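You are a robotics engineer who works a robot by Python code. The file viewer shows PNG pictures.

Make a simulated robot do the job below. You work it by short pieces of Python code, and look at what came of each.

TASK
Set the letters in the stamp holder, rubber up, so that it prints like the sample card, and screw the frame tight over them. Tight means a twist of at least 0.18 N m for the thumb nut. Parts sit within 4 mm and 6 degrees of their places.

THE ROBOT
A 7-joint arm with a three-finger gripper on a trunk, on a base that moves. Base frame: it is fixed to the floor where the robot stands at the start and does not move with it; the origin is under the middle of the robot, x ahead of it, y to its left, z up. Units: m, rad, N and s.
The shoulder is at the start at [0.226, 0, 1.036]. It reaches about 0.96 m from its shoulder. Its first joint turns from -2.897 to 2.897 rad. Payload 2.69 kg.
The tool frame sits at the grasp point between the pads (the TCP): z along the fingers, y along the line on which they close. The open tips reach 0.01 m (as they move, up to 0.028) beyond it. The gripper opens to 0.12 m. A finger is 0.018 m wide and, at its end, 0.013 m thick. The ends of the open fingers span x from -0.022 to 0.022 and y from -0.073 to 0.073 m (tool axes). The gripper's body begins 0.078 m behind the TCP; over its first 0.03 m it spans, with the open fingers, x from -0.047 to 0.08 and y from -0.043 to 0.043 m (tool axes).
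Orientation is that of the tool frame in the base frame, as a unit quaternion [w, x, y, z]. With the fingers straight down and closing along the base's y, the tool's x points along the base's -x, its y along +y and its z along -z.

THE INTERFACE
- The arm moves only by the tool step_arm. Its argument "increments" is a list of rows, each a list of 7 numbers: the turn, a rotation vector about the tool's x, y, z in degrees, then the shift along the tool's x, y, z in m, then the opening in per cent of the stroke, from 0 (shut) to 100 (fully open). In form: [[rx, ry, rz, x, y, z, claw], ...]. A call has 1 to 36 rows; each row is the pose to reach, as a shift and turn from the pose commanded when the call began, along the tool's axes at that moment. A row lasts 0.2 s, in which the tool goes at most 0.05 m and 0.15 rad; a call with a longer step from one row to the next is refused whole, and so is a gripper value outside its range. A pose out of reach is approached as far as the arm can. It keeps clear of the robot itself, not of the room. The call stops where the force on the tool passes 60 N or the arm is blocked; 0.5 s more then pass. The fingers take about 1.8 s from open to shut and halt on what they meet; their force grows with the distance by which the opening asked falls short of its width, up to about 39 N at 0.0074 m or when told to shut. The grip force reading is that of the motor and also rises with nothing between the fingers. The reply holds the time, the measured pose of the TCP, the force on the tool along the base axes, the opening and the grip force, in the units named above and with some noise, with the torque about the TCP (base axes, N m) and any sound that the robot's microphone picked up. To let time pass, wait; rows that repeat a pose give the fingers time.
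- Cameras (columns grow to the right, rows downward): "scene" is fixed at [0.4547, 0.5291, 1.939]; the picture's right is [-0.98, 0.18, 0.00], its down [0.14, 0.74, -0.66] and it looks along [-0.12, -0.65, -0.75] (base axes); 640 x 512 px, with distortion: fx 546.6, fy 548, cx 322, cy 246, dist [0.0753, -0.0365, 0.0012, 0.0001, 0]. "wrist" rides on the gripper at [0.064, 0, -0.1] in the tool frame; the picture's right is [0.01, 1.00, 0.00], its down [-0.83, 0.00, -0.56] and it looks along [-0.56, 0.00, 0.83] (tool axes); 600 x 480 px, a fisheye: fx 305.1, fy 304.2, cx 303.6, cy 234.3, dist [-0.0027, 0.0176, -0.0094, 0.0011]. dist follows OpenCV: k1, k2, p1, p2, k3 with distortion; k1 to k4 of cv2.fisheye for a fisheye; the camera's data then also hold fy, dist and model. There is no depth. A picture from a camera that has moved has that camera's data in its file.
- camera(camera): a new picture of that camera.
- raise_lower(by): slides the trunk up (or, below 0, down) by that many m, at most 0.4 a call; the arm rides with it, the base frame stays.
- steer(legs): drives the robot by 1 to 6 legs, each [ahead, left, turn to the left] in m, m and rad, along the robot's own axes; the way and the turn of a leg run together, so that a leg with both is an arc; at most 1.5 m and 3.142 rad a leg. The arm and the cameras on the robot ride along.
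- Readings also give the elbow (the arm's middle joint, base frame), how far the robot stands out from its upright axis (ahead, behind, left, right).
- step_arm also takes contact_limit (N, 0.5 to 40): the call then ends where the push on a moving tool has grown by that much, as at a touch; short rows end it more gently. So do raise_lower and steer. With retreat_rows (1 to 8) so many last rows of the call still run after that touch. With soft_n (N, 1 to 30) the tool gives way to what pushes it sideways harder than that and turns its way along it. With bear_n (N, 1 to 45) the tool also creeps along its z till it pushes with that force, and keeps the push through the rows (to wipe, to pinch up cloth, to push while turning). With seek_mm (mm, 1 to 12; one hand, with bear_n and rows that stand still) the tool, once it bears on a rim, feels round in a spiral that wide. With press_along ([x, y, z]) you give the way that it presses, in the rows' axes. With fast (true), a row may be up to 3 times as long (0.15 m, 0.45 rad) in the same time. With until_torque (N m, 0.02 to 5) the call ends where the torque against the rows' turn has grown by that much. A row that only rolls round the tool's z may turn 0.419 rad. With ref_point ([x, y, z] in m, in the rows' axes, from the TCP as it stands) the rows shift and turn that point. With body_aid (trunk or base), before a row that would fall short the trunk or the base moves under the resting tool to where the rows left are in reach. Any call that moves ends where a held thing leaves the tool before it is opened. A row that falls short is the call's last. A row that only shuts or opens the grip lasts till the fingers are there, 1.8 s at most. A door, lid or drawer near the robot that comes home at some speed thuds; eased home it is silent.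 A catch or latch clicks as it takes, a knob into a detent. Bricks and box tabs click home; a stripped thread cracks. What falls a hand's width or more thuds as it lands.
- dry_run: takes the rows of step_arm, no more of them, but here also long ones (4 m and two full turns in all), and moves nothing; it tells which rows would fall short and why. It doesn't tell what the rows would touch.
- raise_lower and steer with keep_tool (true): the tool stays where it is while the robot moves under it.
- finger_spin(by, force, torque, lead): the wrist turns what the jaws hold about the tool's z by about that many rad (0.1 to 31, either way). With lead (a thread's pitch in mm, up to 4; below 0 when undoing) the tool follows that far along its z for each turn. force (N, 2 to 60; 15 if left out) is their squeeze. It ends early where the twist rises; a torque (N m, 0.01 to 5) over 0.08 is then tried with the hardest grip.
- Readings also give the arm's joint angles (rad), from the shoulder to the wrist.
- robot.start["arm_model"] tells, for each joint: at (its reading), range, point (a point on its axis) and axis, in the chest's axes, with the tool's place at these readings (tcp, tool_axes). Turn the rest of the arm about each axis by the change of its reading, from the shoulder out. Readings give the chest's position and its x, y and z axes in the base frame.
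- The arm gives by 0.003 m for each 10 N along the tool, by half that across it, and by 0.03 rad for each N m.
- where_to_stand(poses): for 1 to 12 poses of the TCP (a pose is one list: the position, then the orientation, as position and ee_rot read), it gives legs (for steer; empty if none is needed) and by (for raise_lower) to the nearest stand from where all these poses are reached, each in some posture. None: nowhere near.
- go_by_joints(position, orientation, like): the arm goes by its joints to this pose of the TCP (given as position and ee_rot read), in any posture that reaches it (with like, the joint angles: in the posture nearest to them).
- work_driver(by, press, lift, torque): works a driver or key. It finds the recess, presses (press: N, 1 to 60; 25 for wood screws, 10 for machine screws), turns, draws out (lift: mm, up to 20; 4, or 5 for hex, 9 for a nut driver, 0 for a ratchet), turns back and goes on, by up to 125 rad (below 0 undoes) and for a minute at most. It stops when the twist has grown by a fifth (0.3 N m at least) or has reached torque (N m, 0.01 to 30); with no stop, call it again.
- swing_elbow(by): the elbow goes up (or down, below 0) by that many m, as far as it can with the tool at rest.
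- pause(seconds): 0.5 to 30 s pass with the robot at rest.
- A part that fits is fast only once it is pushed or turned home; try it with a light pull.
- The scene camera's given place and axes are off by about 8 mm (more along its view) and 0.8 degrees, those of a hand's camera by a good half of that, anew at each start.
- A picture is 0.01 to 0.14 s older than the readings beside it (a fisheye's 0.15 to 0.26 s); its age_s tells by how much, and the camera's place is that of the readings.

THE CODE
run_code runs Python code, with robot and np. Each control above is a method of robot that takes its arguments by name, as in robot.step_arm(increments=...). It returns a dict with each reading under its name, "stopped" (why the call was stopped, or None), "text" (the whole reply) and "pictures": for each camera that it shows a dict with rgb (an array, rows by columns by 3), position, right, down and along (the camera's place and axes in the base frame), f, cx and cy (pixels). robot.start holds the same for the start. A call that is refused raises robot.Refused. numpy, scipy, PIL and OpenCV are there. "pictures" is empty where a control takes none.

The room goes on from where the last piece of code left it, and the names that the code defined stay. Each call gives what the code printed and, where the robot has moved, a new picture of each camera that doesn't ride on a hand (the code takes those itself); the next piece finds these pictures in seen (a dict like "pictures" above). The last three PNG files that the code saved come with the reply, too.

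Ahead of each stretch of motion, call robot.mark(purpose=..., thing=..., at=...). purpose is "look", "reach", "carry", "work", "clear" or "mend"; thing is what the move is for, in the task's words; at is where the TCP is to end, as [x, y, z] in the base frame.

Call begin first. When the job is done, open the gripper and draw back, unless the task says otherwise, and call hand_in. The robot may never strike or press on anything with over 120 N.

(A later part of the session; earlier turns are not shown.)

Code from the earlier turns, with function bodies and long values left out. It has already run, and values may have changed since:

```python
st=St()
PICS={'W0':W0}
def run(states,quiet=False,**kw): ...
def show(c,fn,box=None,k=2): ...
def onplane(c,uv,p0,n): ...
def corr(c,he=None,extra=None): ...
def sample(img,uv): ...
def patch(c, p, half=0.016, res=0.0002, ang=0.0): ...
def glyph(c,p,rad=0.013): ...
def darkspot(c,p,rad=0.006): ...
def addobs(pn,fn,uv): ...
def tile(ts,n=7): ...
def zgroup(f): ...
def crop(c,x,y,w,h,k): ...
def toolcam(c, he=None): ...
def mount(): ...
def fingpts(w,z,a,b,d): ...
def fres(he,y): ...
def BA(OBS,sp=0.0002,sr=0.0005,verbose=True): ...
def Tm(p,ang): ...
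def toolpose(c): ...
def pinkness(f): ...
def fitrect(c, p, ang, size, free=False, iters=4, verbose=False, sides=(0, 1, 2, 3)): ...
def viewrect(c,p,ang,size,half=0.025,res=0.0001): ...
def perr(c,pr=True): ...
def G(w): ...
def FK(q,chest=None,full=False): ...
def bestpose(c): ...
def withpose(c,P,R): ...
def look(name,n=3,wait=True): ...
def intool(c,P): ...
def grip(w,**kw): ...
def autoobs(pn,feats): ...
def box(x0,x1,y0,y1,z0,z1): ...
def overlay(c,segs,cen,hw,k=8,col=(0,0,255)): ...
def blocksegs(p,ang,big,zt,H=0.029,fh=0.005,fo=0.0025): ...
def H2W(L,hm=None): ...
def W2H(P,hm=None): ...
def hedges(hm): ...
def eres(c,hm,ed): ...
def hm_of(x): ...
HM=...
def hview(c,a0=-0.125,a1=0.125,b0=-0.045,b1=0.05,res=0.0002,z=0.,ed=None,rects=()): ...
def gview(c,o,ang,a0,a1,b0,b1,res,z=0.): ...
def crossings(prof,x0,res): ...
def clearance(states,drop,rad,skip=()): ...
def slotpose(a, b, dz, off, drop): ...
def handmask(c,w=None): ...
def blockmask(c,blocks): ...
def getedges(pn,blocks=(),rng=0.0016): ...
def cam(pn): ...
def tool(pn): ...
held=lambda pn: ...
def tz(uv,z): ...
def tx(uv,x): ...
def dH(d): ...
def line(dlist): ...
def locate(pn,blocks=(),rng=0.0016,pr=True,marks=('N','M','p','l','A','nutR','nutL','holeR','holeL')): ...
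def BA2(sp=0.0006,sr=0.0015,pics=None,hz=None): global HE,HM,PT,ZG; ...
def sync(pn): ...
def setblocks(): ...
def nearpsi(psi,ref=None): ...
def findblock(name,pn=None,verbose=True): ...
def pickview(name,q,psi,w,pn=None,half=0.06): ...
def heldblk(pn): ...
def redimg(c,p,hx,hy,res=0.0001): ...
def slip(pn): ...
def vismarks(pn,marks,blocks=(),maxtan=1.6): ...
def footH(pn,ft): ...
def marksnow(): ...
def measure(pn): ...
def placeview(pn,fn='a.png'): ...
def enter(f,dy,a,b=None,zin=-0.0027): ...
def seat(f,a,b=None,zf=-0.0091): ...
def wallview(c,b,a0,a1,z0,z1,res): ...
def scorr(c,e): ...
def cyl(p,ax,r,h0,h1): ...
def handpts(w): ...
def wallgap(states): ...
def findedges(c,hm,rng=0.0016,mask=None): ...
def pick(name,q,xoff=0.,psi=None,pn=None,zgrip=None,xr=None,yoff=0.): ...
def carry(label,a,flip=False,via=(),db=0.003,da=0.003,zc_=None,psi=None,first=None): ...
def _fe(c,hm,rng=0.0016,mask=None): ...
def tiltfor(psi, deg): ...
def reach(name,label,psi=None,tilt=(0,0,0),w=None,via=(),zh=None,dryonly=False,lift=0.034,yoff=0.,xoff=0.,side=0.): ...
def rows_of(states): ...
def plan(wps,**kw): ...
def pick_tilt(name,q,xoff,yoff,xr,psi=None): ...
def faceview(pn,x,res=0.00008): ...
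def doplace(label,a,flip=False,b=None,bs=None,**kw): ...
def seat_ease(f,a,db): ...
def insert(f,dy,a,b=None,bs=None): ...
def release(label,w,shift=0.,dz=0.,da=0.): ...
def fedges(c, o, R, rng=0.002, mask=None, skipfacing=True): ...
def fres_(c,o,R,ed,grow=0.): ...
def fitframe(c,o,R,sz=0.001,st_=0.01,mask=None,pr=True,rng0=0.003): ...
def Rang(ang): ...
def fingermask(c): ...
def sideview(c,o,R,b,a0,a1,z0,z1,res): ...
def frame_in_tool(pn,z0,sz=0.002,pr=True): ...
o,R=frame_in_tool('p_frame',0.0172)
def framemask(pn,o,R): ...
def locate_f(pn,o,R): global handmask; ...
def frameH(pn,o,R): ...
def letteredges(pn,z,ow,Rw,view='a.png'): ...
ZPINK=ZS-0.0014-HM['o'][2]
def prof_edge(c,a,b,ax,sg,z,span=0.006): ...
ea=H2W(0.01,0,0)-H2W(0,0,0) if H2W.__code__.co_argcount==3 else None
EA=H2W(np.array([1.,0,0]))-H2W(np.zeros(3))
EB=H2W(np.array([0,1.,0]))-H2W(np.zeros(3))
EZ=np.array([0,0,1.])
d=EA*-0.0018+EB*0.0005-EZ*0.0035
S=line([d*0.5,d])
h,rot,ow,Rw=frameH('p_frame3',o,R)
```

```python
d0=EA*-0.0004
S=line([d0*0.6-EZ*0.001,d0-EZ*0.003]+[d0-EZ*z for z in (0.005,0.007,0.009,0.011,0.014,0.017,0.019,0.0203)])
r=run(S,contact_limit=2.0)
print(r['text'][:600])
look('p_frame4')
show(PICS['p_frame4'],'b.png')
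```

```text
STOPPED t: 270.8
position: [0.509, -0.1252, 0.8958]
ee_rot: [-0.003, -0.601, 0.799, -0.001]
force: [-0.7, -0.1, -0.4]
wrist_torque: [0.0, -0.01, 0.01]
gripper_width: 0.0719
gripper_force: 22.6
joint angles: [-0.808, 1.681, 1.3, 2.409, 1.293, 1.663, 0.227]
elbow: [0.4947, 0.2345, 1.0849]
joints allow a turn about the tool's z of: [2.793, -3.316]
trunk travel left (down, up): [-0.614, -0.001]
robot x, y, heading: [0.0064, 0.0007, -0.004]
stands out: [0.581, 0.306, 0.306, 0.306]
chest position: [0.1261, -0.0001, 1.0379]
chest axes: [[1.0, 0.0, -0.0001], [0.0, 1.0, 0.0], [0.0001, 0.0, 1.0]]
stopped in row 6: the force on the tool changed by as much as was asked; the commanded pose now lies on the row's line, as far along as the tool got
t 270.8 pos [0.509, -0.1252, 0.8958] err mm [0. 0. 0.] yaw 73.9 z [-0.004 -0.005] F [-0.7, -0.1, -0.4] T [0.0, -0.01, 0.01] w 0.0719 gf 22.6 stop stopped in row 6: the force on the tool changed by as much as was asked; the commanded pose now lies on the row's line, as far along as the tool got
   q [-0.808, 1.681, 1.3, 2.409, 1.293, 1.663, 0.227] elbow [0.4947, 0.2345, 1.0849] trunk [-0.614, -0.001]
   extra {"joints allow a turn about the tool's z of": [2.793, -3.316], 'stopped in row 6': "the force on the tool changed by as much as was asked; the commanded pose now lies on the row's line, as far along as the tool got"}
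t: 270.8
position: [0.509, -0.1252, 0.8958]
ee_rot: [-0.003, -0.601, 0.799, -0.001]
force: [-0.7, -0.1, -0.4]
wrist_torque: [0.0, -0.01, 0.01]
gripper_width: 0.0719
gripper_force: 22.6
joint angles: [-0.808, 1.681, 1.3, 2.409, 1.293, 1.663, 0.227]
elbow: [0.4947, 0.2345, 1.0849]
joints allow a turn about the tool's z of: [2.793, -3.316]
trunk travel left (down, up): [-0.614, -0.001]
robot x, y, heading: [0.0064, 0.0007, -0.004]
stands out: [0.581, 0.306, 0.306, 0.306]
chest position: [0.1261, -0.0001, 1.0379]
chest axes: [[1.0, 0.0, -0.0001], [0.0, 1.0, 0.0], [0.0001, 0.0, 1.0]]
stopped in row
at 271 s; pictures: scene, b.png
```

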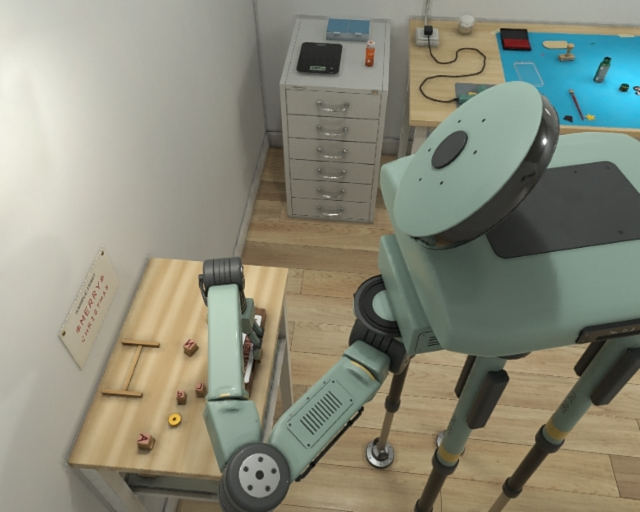

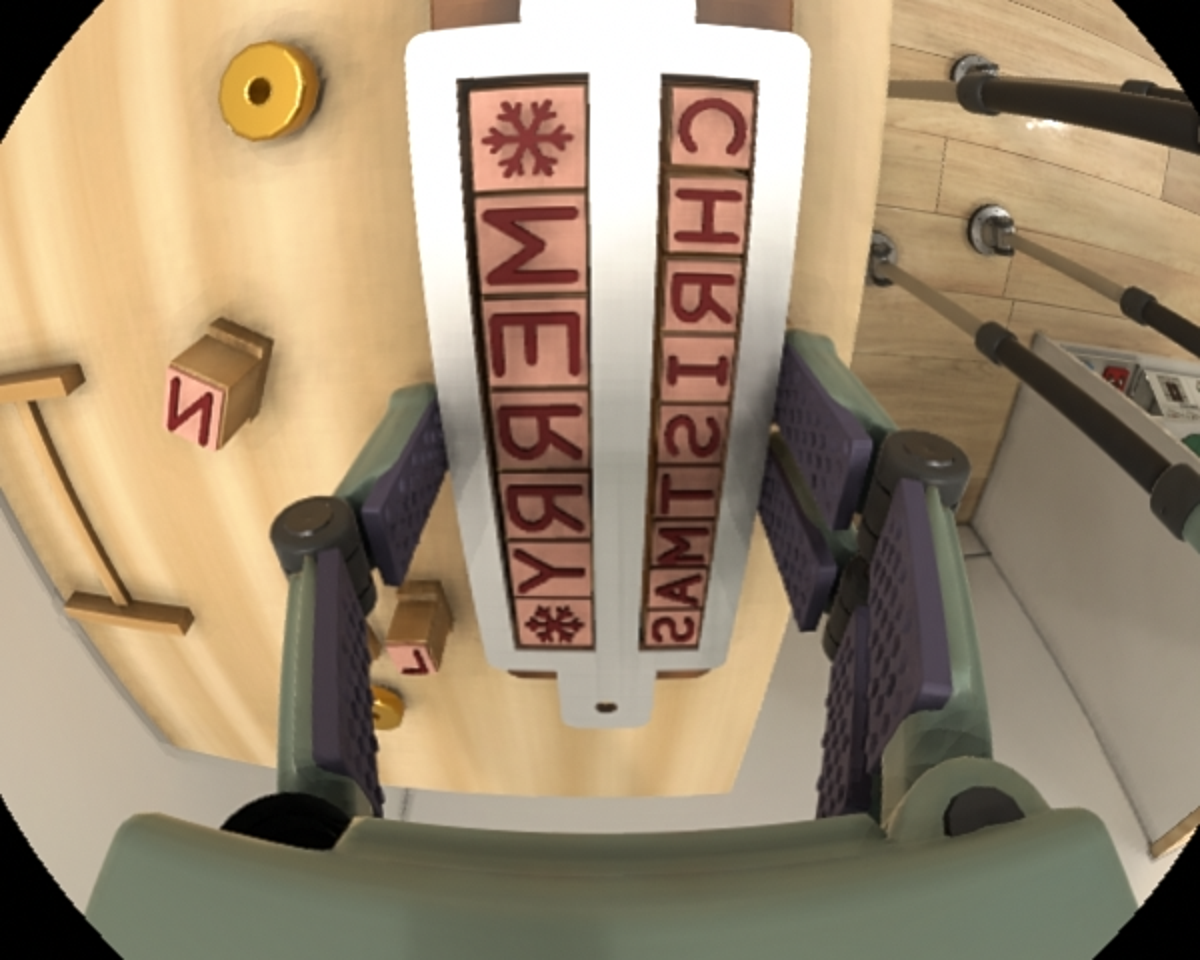

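```python
r=robot.pause(seconds=0.5); print({k:r[k] for k in r if 'force' in k or 'torque' in k or k=='position'})
look('p_frame4',wait=False)
o2,R2=frame_in_tool('p_frame4',0.0175); print(o*1000,o2*1000)
locate_f('p_frame4',o2,R2); h,rot,ow,Rw=frameH('p_frame4',o2,R2); print(h,rot)
letteredges('p_frame4',ZPINK,ow,Rw)
show(PICS['p_frame4'],'b.png',(200,10,420,200),5)
show(PICS['p_frame4'],'c.png',(230,190,390,380),5)
```

```text
{'position': [0.5111, -0.1246, 0.8965], 'force': [-0.2, 0.2, -0.6], 'mean force': [-0.04, 0.0, -0.58], 'wrist_torque': [0.01, 0.01, -0.03], 'gripper_force': 22.6}
frame fit [ 0.84  0.03  0.52 -0.6   4.51  1.43  0.15] {0: (27, -0.01), 2: (28, 0.02), 3: (28, -0.02), 5: (12, 0.04), 10: (2, 0.05), 11: (2, 0.02), 12: (2, -0.15), 13: (2, -0.07), 14: (5, -0.03), 15: (3, 0.12)}
frame in tool mm [ 0.84 -0.03 16.98] rot deg [-0.03 -0.26 -0.08]
[ 0.82993636 -0.05121165 17.4820424 ] [ 0.84452271 -0.02527174 16.97738565]
locate [-0.96 -0.75  0.16 -0.61  0.35  0.02] n {8: 1, 9: 1} med mm 0.083 ['N', 'nutR'] [ 0.11  0.01 -0.17 -0.09]
[-0.00079093  0.00414263  0.02314728] [-0.09894053 -0.00247028  0.0503528 ]
at 272 s; pictures: scene, a.png, b.png, c.png
```

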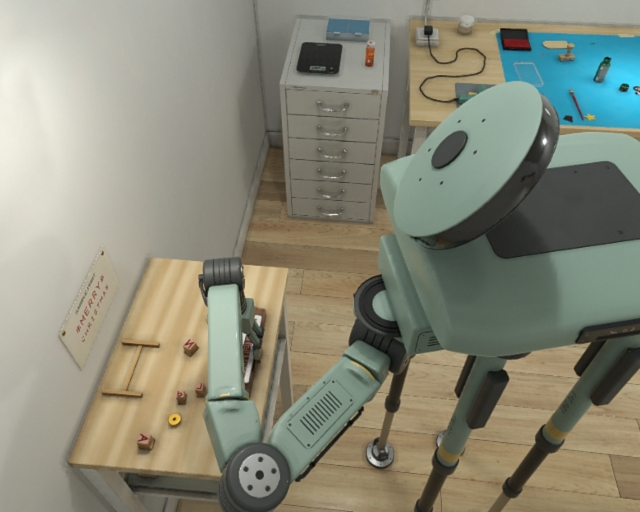

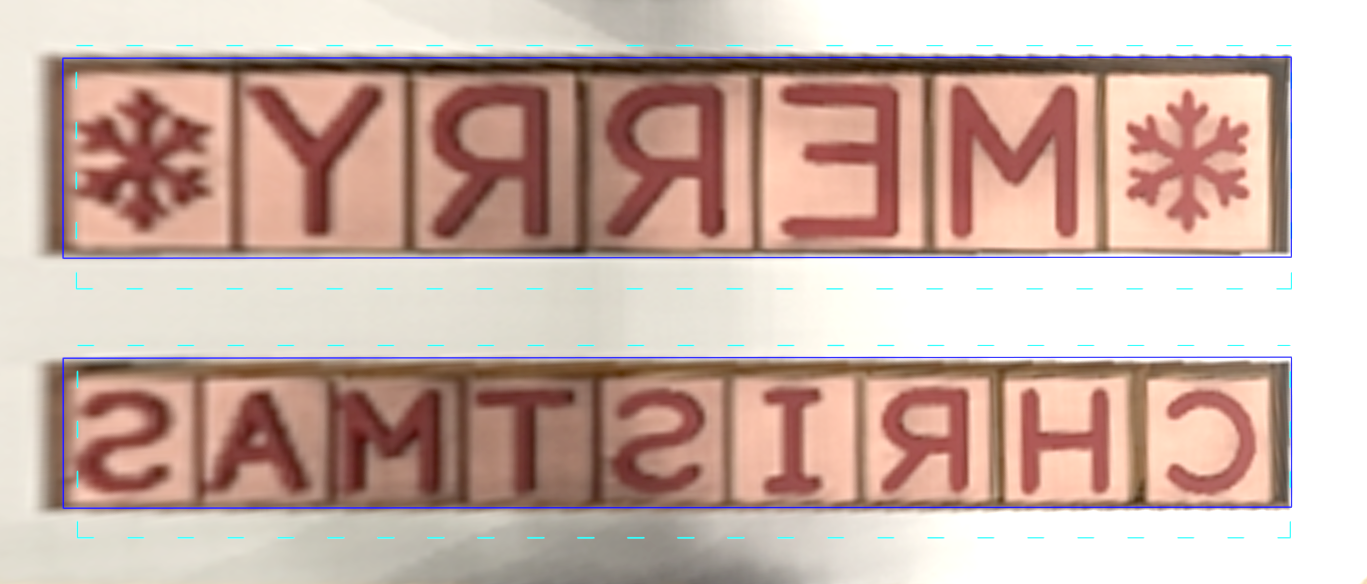

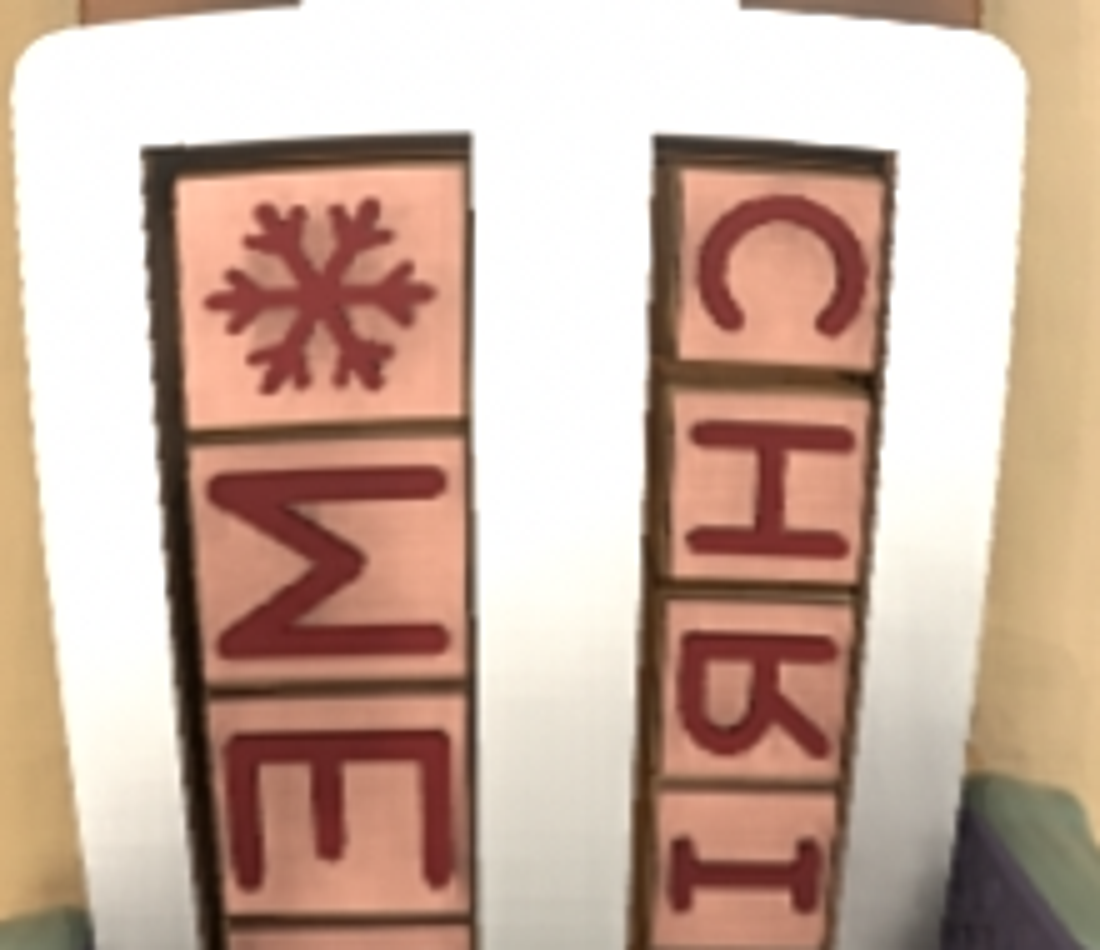

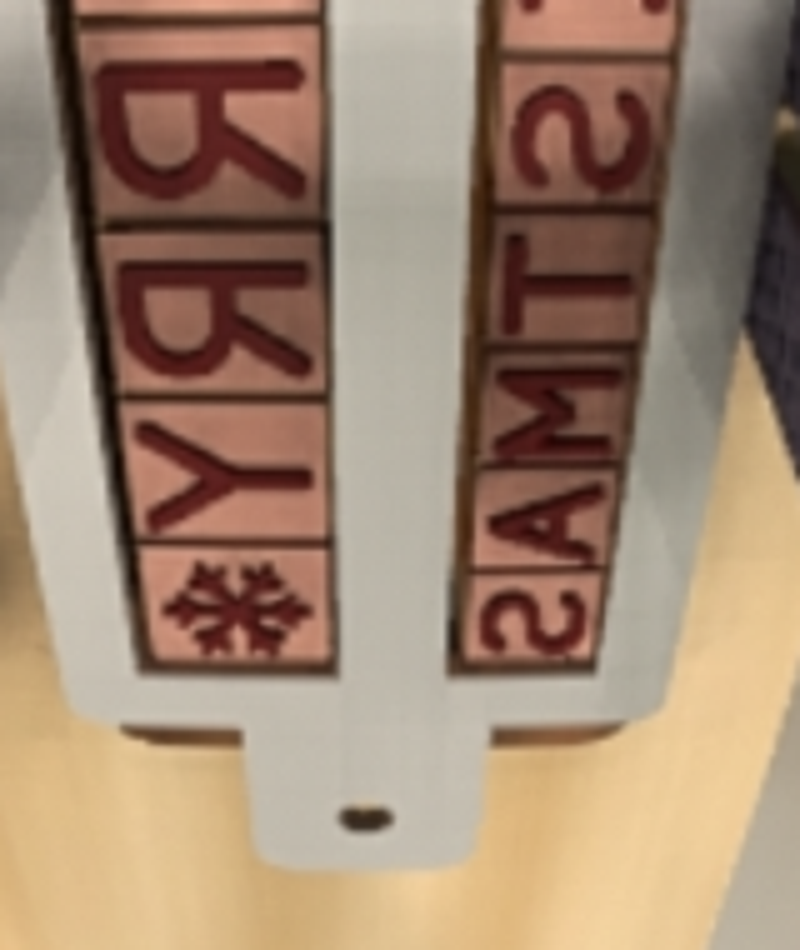

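```python
d0=EA*0.0003-EB*0.0010
S=line([d0+EZ*0.0002,d0+EZ*0.0002,d0-EZ*0.0008,d0-EZ*0.002,d0-EZ*0.003])
r=run(S)
r=robot.pause(seconds=0.5); print({k:r[k] for k in r if 'force' in k or 'torque' in k or k=='position'})
look('p_frame5',wait=False)
o2,R2=frame_in_tool('p_frame5',0.0175); print(o*1000,o2*1000)
locate_f('p_frame5',o2,R2); h,rot,ow,Rw=frameH('p_frame5',o2,R2); print(h,rot)
letteredges('p_frame5',ZPINK,ow,Rw)
show(PICS['p_frame5'],'b.png')
```

```text
t 273.7 pos [0.5076, -0.126, 0.8929] err mm [-0.4 -0.8  0.1] yaw 73.9 z [-0.004 -0.005] F [0.6, 0.2, -1.2] T [0.02, 0.03, -0.01] w 0.0719 gf 23.2 stop None
   q [-0.806, 1.679, 1.307, 2.414, 1.3, 1.66, 0.22] elbow [0.4964, 0.2326, 1.0847] trunk [-0.614, -0.001]
   extra {"joints allow a turn about the tool's z of": [2.793, -3.316]}
{'position': [0.5075, -0.126, 0.893], 'force': [0.3, 0.1, -0.8], 'mean force': [-0.28, -0.05, -0.71], 'wrist_torque': [0.01, -0.03, 0.03], 'gripper_force': 22.8}
frame fit [ 0.85  0.07  0.48 -0.51  3.81  1.17  0.14] {0: (27, -0.04), 2: (28, 0.04), 3: (28, 0.02), 5: (11, 0.01), 10: (2, 0.05), 11: (2, 0.03), 12: (2, -0.31), 13: (2, 0.07), 14: (5, -0.02), 15: (3, -0.02)}
frame in tool mm [ 0.85 -0.07 17.02] rot deg [-0.03 -0.22 -0.07]
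[ 0.82993636 -0.05121165 17.4820424 ] [ 0.84901549 -0.07241724 17.02181794]
locate [-0.36 -0.36  0.24 -0.61  0.15  0.59] n {9: 1} med mm 0.027 ['N', 'nutR'] [ 0.27  0.1  -0.18 -0.19]
[0.0005106  0.00278287 0.01980489] [-0.0833628  -0.02973683  0.07701419]
at 274 s; pictures: scene, a.png, b.png
```

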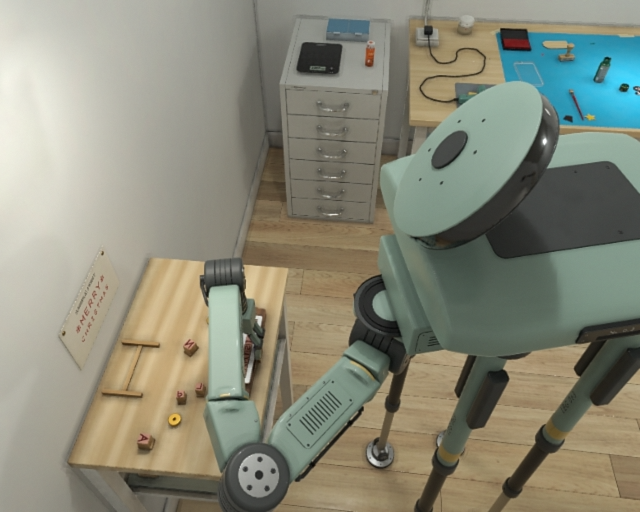

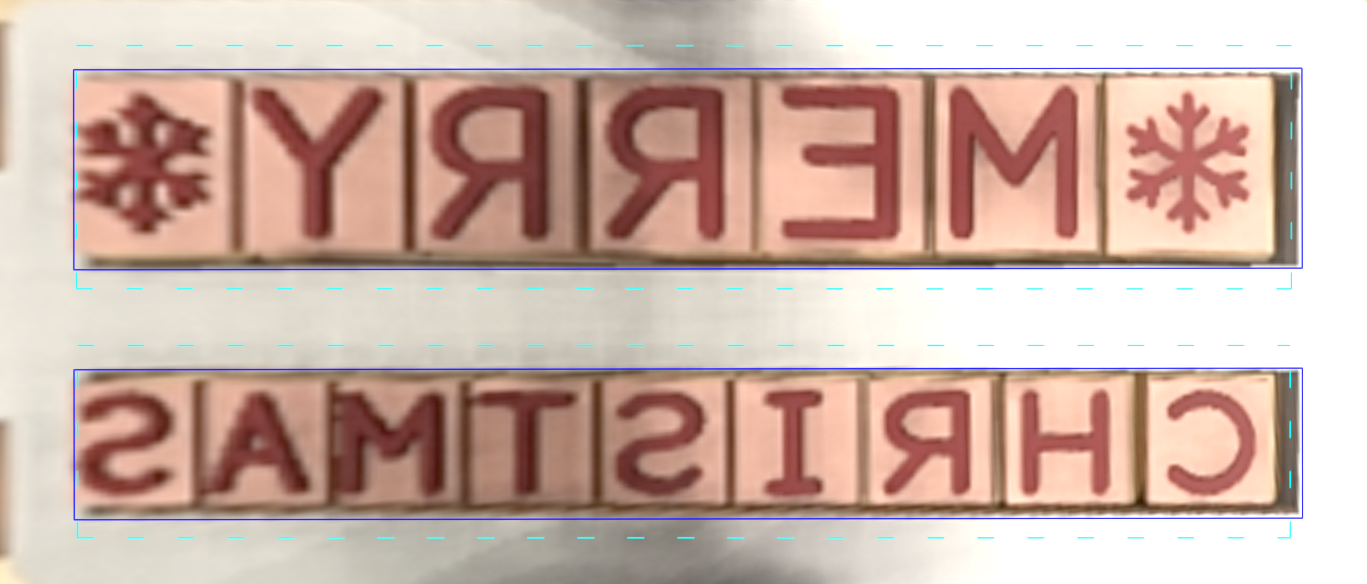

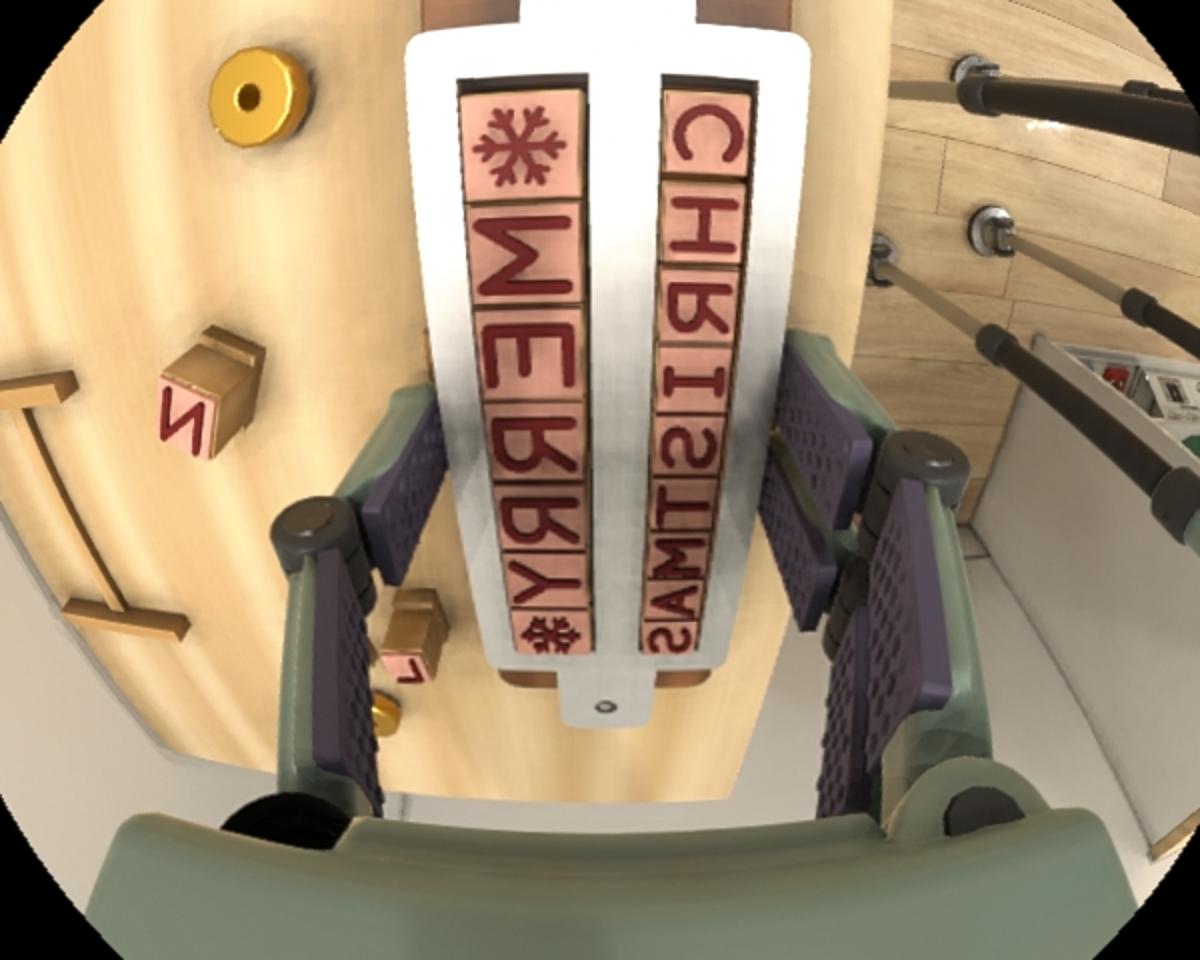

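```python
d0=-EA*0.0003
S=line([d0*0.5-EZ*0.0015]+[d0-EZ*z for z in (0.004,0.007,0.0095,0.011,0.012)])
r=run(S,contact_limit=4.0)
r=robot.pause(seconds=0.5); print({k:r[k] for k in r if 'force' in k or 'torque' in k or k=='position'})
look('p_frame6',wait=False)
o2,R2=frame_in_tool('p_frame6',0.017); print(o*1000,o2*1000)
locate_f('p_frame6',o2,R2); h,rot,ow,Rw=frameH('p_frame6',o2,R2); print(h,rot)
show(PICS['p_frame6'],'b.png')
```

```text
STOPPED t: 276.0
position: [0.5082, -0.1248, 0.884]
ee_rot: [-0.003, -0.601, 0.799, -0.001]
force: [0.9, -0.4, -1.1]
wrist_torque: [-0.05, -0.01, -0.01]
gripper_width: 0.0719
gripper_force: 22.3
joint angles: [-0.812, 1.669, 1.33, 2.423, 1.323, 1.649, 0.222]
elbow: [0.4954, 0.2332, 1.0814]
joints allow a turn about the tool's z of: [2.793, -3.316]
trunk travel left (down, up): [-0.615, -0.001]
robot x, y, heading: [0.0064, 0.0007, -0.004]
stands out: [0.579, 0.306, 0.306, 0.306]
chest position: [0.126, -0.0001, 1.0378]
chest axes: [[1.0, 0.0, -0.0001], [0.0, 1.0, 0.0], [0.0001, 0.0, 1.0]]
stopped in row 6: the force on the tool changed by as much as was asked; the commanded pose now lies on the row's line, as far along as the tool got
t 276.0 pos [0.5082, -0.1248, 0.884] err mm [0. 0. 0.] yaw 73.9 z [-0.004 -0.005] F [0.9, -0.4, -1.1] T [-0.05, -0.01, -0.01] w 0.0719 gf 22.3 stop stopped in row 6: the force on the tool changed by as much as was asked; the commanded pose now lies on the row's line, as far along as the tool got
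   q [-0.812, 1.669, 1.33, 2.423, 1.323, 1.649, 0.222] elbow [0.4954, 0.2332, 1.0814] trunk [-0.615, -0.001]
   extra {"joints allow a turn about the tool's z of": [2.793, -3.316], 'stopped in row 6': "the force on the tool changed by as much as was asked; the commanded pose now lies on the row's line, as far along as the tool got"}
{'position': [0.5085, -0.1246, 0.8847], 'force': [0.6, -0.5, -1.3], 'mean force': [0.61, 0.04, -0.83], 'wrist_torque': [-0.02, 0.03, 0.0], 'gripper_force': 23.3}
frame fit [ 0.84  0.08 -0.24 -3.47  3.84  1.17  0.18] {0: (26, -0.0), 2: (25, 0.01), 3: (24, -0.02), 5: (11, 0.05), 10: (2, 0.03), 11: (2, 0.0), 13: (1, -0.07), 14: (5, -0.06), 15: (4, 0.05)}
frame in tool mm [ 0.84 -0.08 17.24] rot deg [-0.2  -0.22 -0.07]
[ 0.82993636 -0.05121165 17.4820424 ] [ 0.84222237 -0.08079419 17.24427693]
locate [ 0.01 -0.15  0.55 -0.44 -0.08  0.46] n {8: 1, 9: 1} med mm 0.034 ['N', 'nutR'] [ 0.29  0.09 -0.2  -0.14]
[-0.00080958  0.00250782  0.01078886] [-0.22560339 -0.04795153  0.05792476]
at 277 s; pictures: scene, b.png
```

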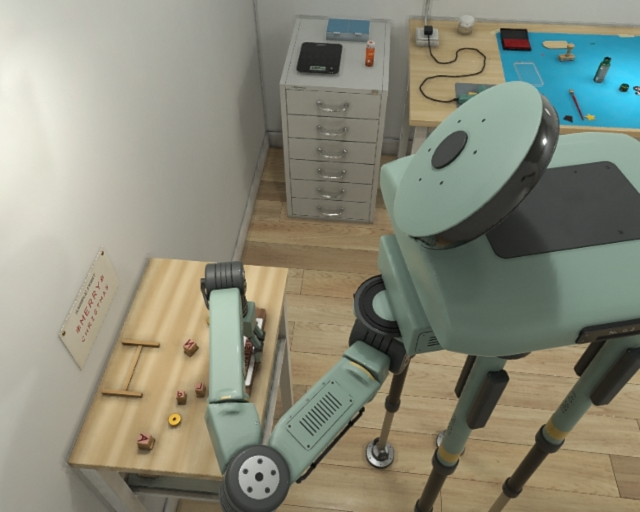

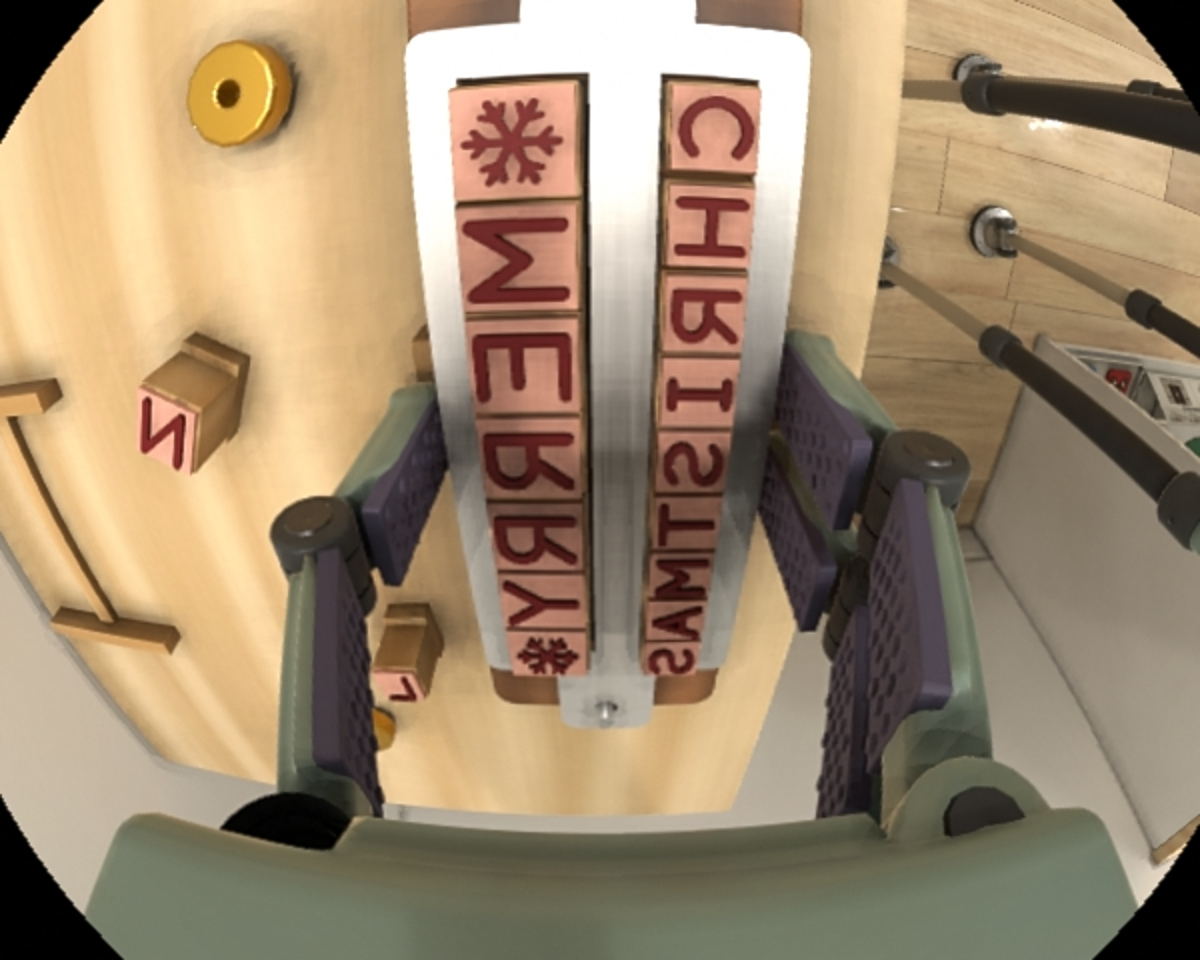

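```python
print(list(PICS.keys()))
from PIL import Image
names=list(PICS.keys())
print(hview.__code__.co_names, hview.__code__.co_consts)
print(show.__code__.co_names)
def tile(names,fn,k=1,cols=3):
    ims=[np.asarray(PICS[n]['rgb']).astype(np.uint8) for n in names]
    while len(ims)%cols: ims.append(ims[0]*0)
    Image.fromarray(np.vstack([np.hstack(ims[i:i+cols]) for i in range(0,len(ims),cols)])).save(fn)
tile(names[:6],'a.png')
tile(names[-12:-6],'c.png')
```

```text
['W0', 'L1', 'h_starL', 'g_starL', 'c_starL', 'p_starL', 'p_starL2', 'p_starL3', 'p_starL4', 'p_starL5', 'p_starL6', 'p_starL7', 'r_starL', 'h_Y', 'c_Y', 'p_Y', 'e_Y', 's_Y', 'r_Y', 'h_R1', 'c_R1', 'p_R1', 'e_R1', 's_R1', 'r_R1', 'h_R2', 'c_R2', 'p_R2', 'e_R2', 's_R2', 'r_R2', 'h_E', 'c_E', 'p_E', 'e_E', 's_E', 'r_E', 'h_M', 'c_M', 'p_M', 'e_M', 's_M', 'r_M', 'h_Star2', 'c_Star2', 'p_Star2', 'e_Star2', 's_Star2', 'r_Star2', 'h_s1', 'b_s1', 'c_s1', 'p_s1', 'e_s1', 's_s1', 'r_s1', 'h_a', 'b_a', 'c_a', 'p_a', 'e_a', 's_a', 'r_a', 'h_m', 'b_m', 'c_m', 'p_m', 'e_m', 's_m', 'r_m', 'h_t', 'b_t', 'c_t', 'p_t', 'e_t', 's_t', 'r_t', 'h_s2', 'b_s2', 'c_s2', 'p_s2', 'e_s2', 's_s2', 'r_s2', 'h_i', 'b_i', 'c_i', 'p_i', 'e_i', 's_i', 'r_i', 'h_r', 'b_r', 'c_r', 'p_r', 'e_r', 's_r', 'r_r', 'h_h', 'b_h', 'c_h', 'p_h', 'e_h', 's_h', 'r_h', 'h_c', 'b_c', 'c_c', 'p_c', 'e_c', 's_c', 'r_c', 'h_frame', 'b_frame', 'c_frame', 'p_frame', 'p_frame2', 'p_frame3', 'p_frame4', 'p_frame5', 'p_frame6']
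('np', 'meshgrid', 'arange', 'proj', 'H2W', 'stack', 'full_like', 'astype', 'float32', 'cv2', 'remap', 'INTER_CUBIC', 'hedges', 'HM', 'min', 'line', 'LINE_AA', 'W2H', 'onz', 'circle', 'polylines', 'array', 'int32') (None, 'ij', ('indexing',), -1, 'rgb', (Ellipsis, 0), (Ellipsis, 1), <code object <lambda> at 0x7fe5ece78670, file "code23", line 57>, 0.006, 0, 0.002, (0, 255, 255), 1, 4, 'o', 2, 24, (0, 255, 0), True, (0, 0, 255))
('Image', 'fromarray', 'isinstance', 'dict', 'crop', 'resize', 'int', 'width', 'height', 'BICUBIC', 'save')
at 277 s; pictures: a.png, c.png
```

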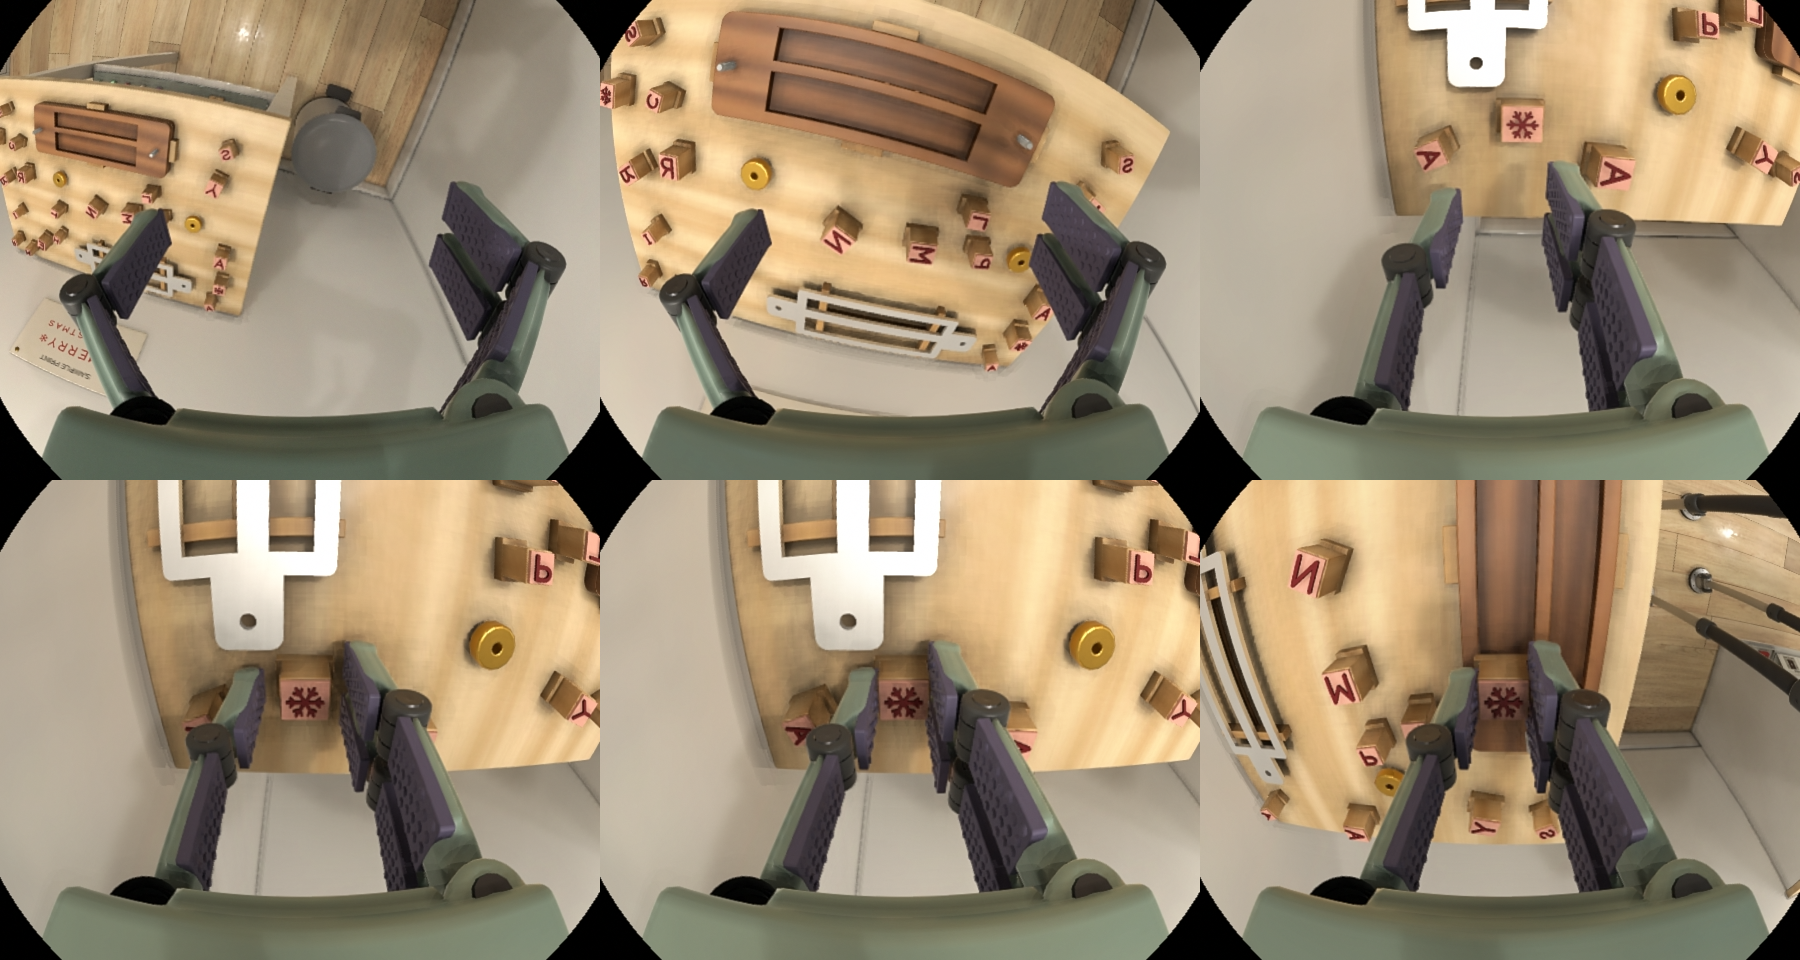

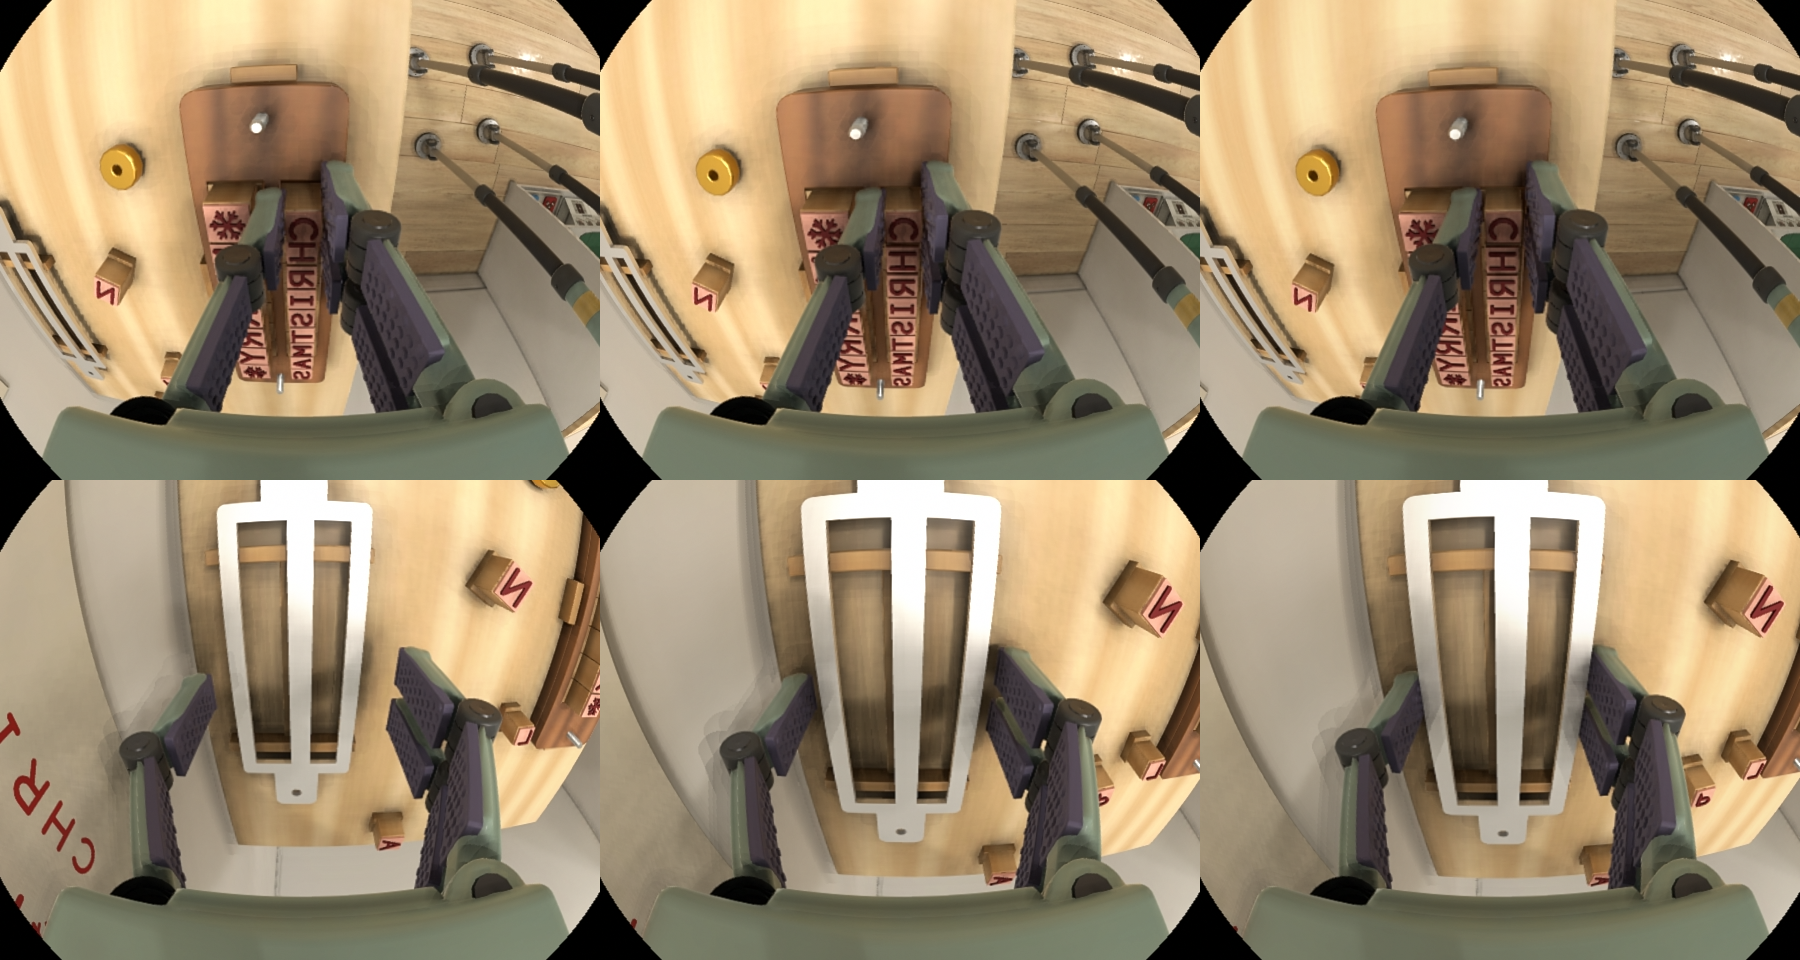

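```python
robot.mark(purpose='clear',thing='frame',at=list(st.p+EZ*0.045))
r=grip(0.082)
print(r['text'][-300:])
look('r_frame')
show(PICS['r_frame'],'b.png')
```

```text
t 277.1 pos [0.5085, -0.1246, 0.8847] err mm [0.3 0.2 0.7] yaw 73.9 z [-0.004 -0.005] F [0.5, -0.7, 0.0] T [0.01, 0.02, 0.01] w 0.082 gf 0.0 stop None
   q [-0.812, 1.67, 1.328, 2.421, 1.321, 1.651, 0.222] elbow [0.4996, 0.237, 1.0803] trunk [-0.615, -0.001]
   extra {'mean force': [-0.07, 0.18, -0.31], "joints allow a turn about the tool's z of": [2.793, -3.316]}
3]
joints allow a turn about the tool's z of: [2.793, -3.316]
trunk travel left (down, up): [-0.615, -0.001]
robot x, y, heading: [0.0064, 0.0007, -0.004]
stands out: [0.579, 0.306, 0.306, 0.306]
chest position: [0.126, -0.0001, 1.0379]
chest axes: [[1.0, 0.0, 0.0], [0.0, 1.0, 0.0], [0.0, 0.0, 1.0]]
at 278 s; pictures: scene, b.png
```

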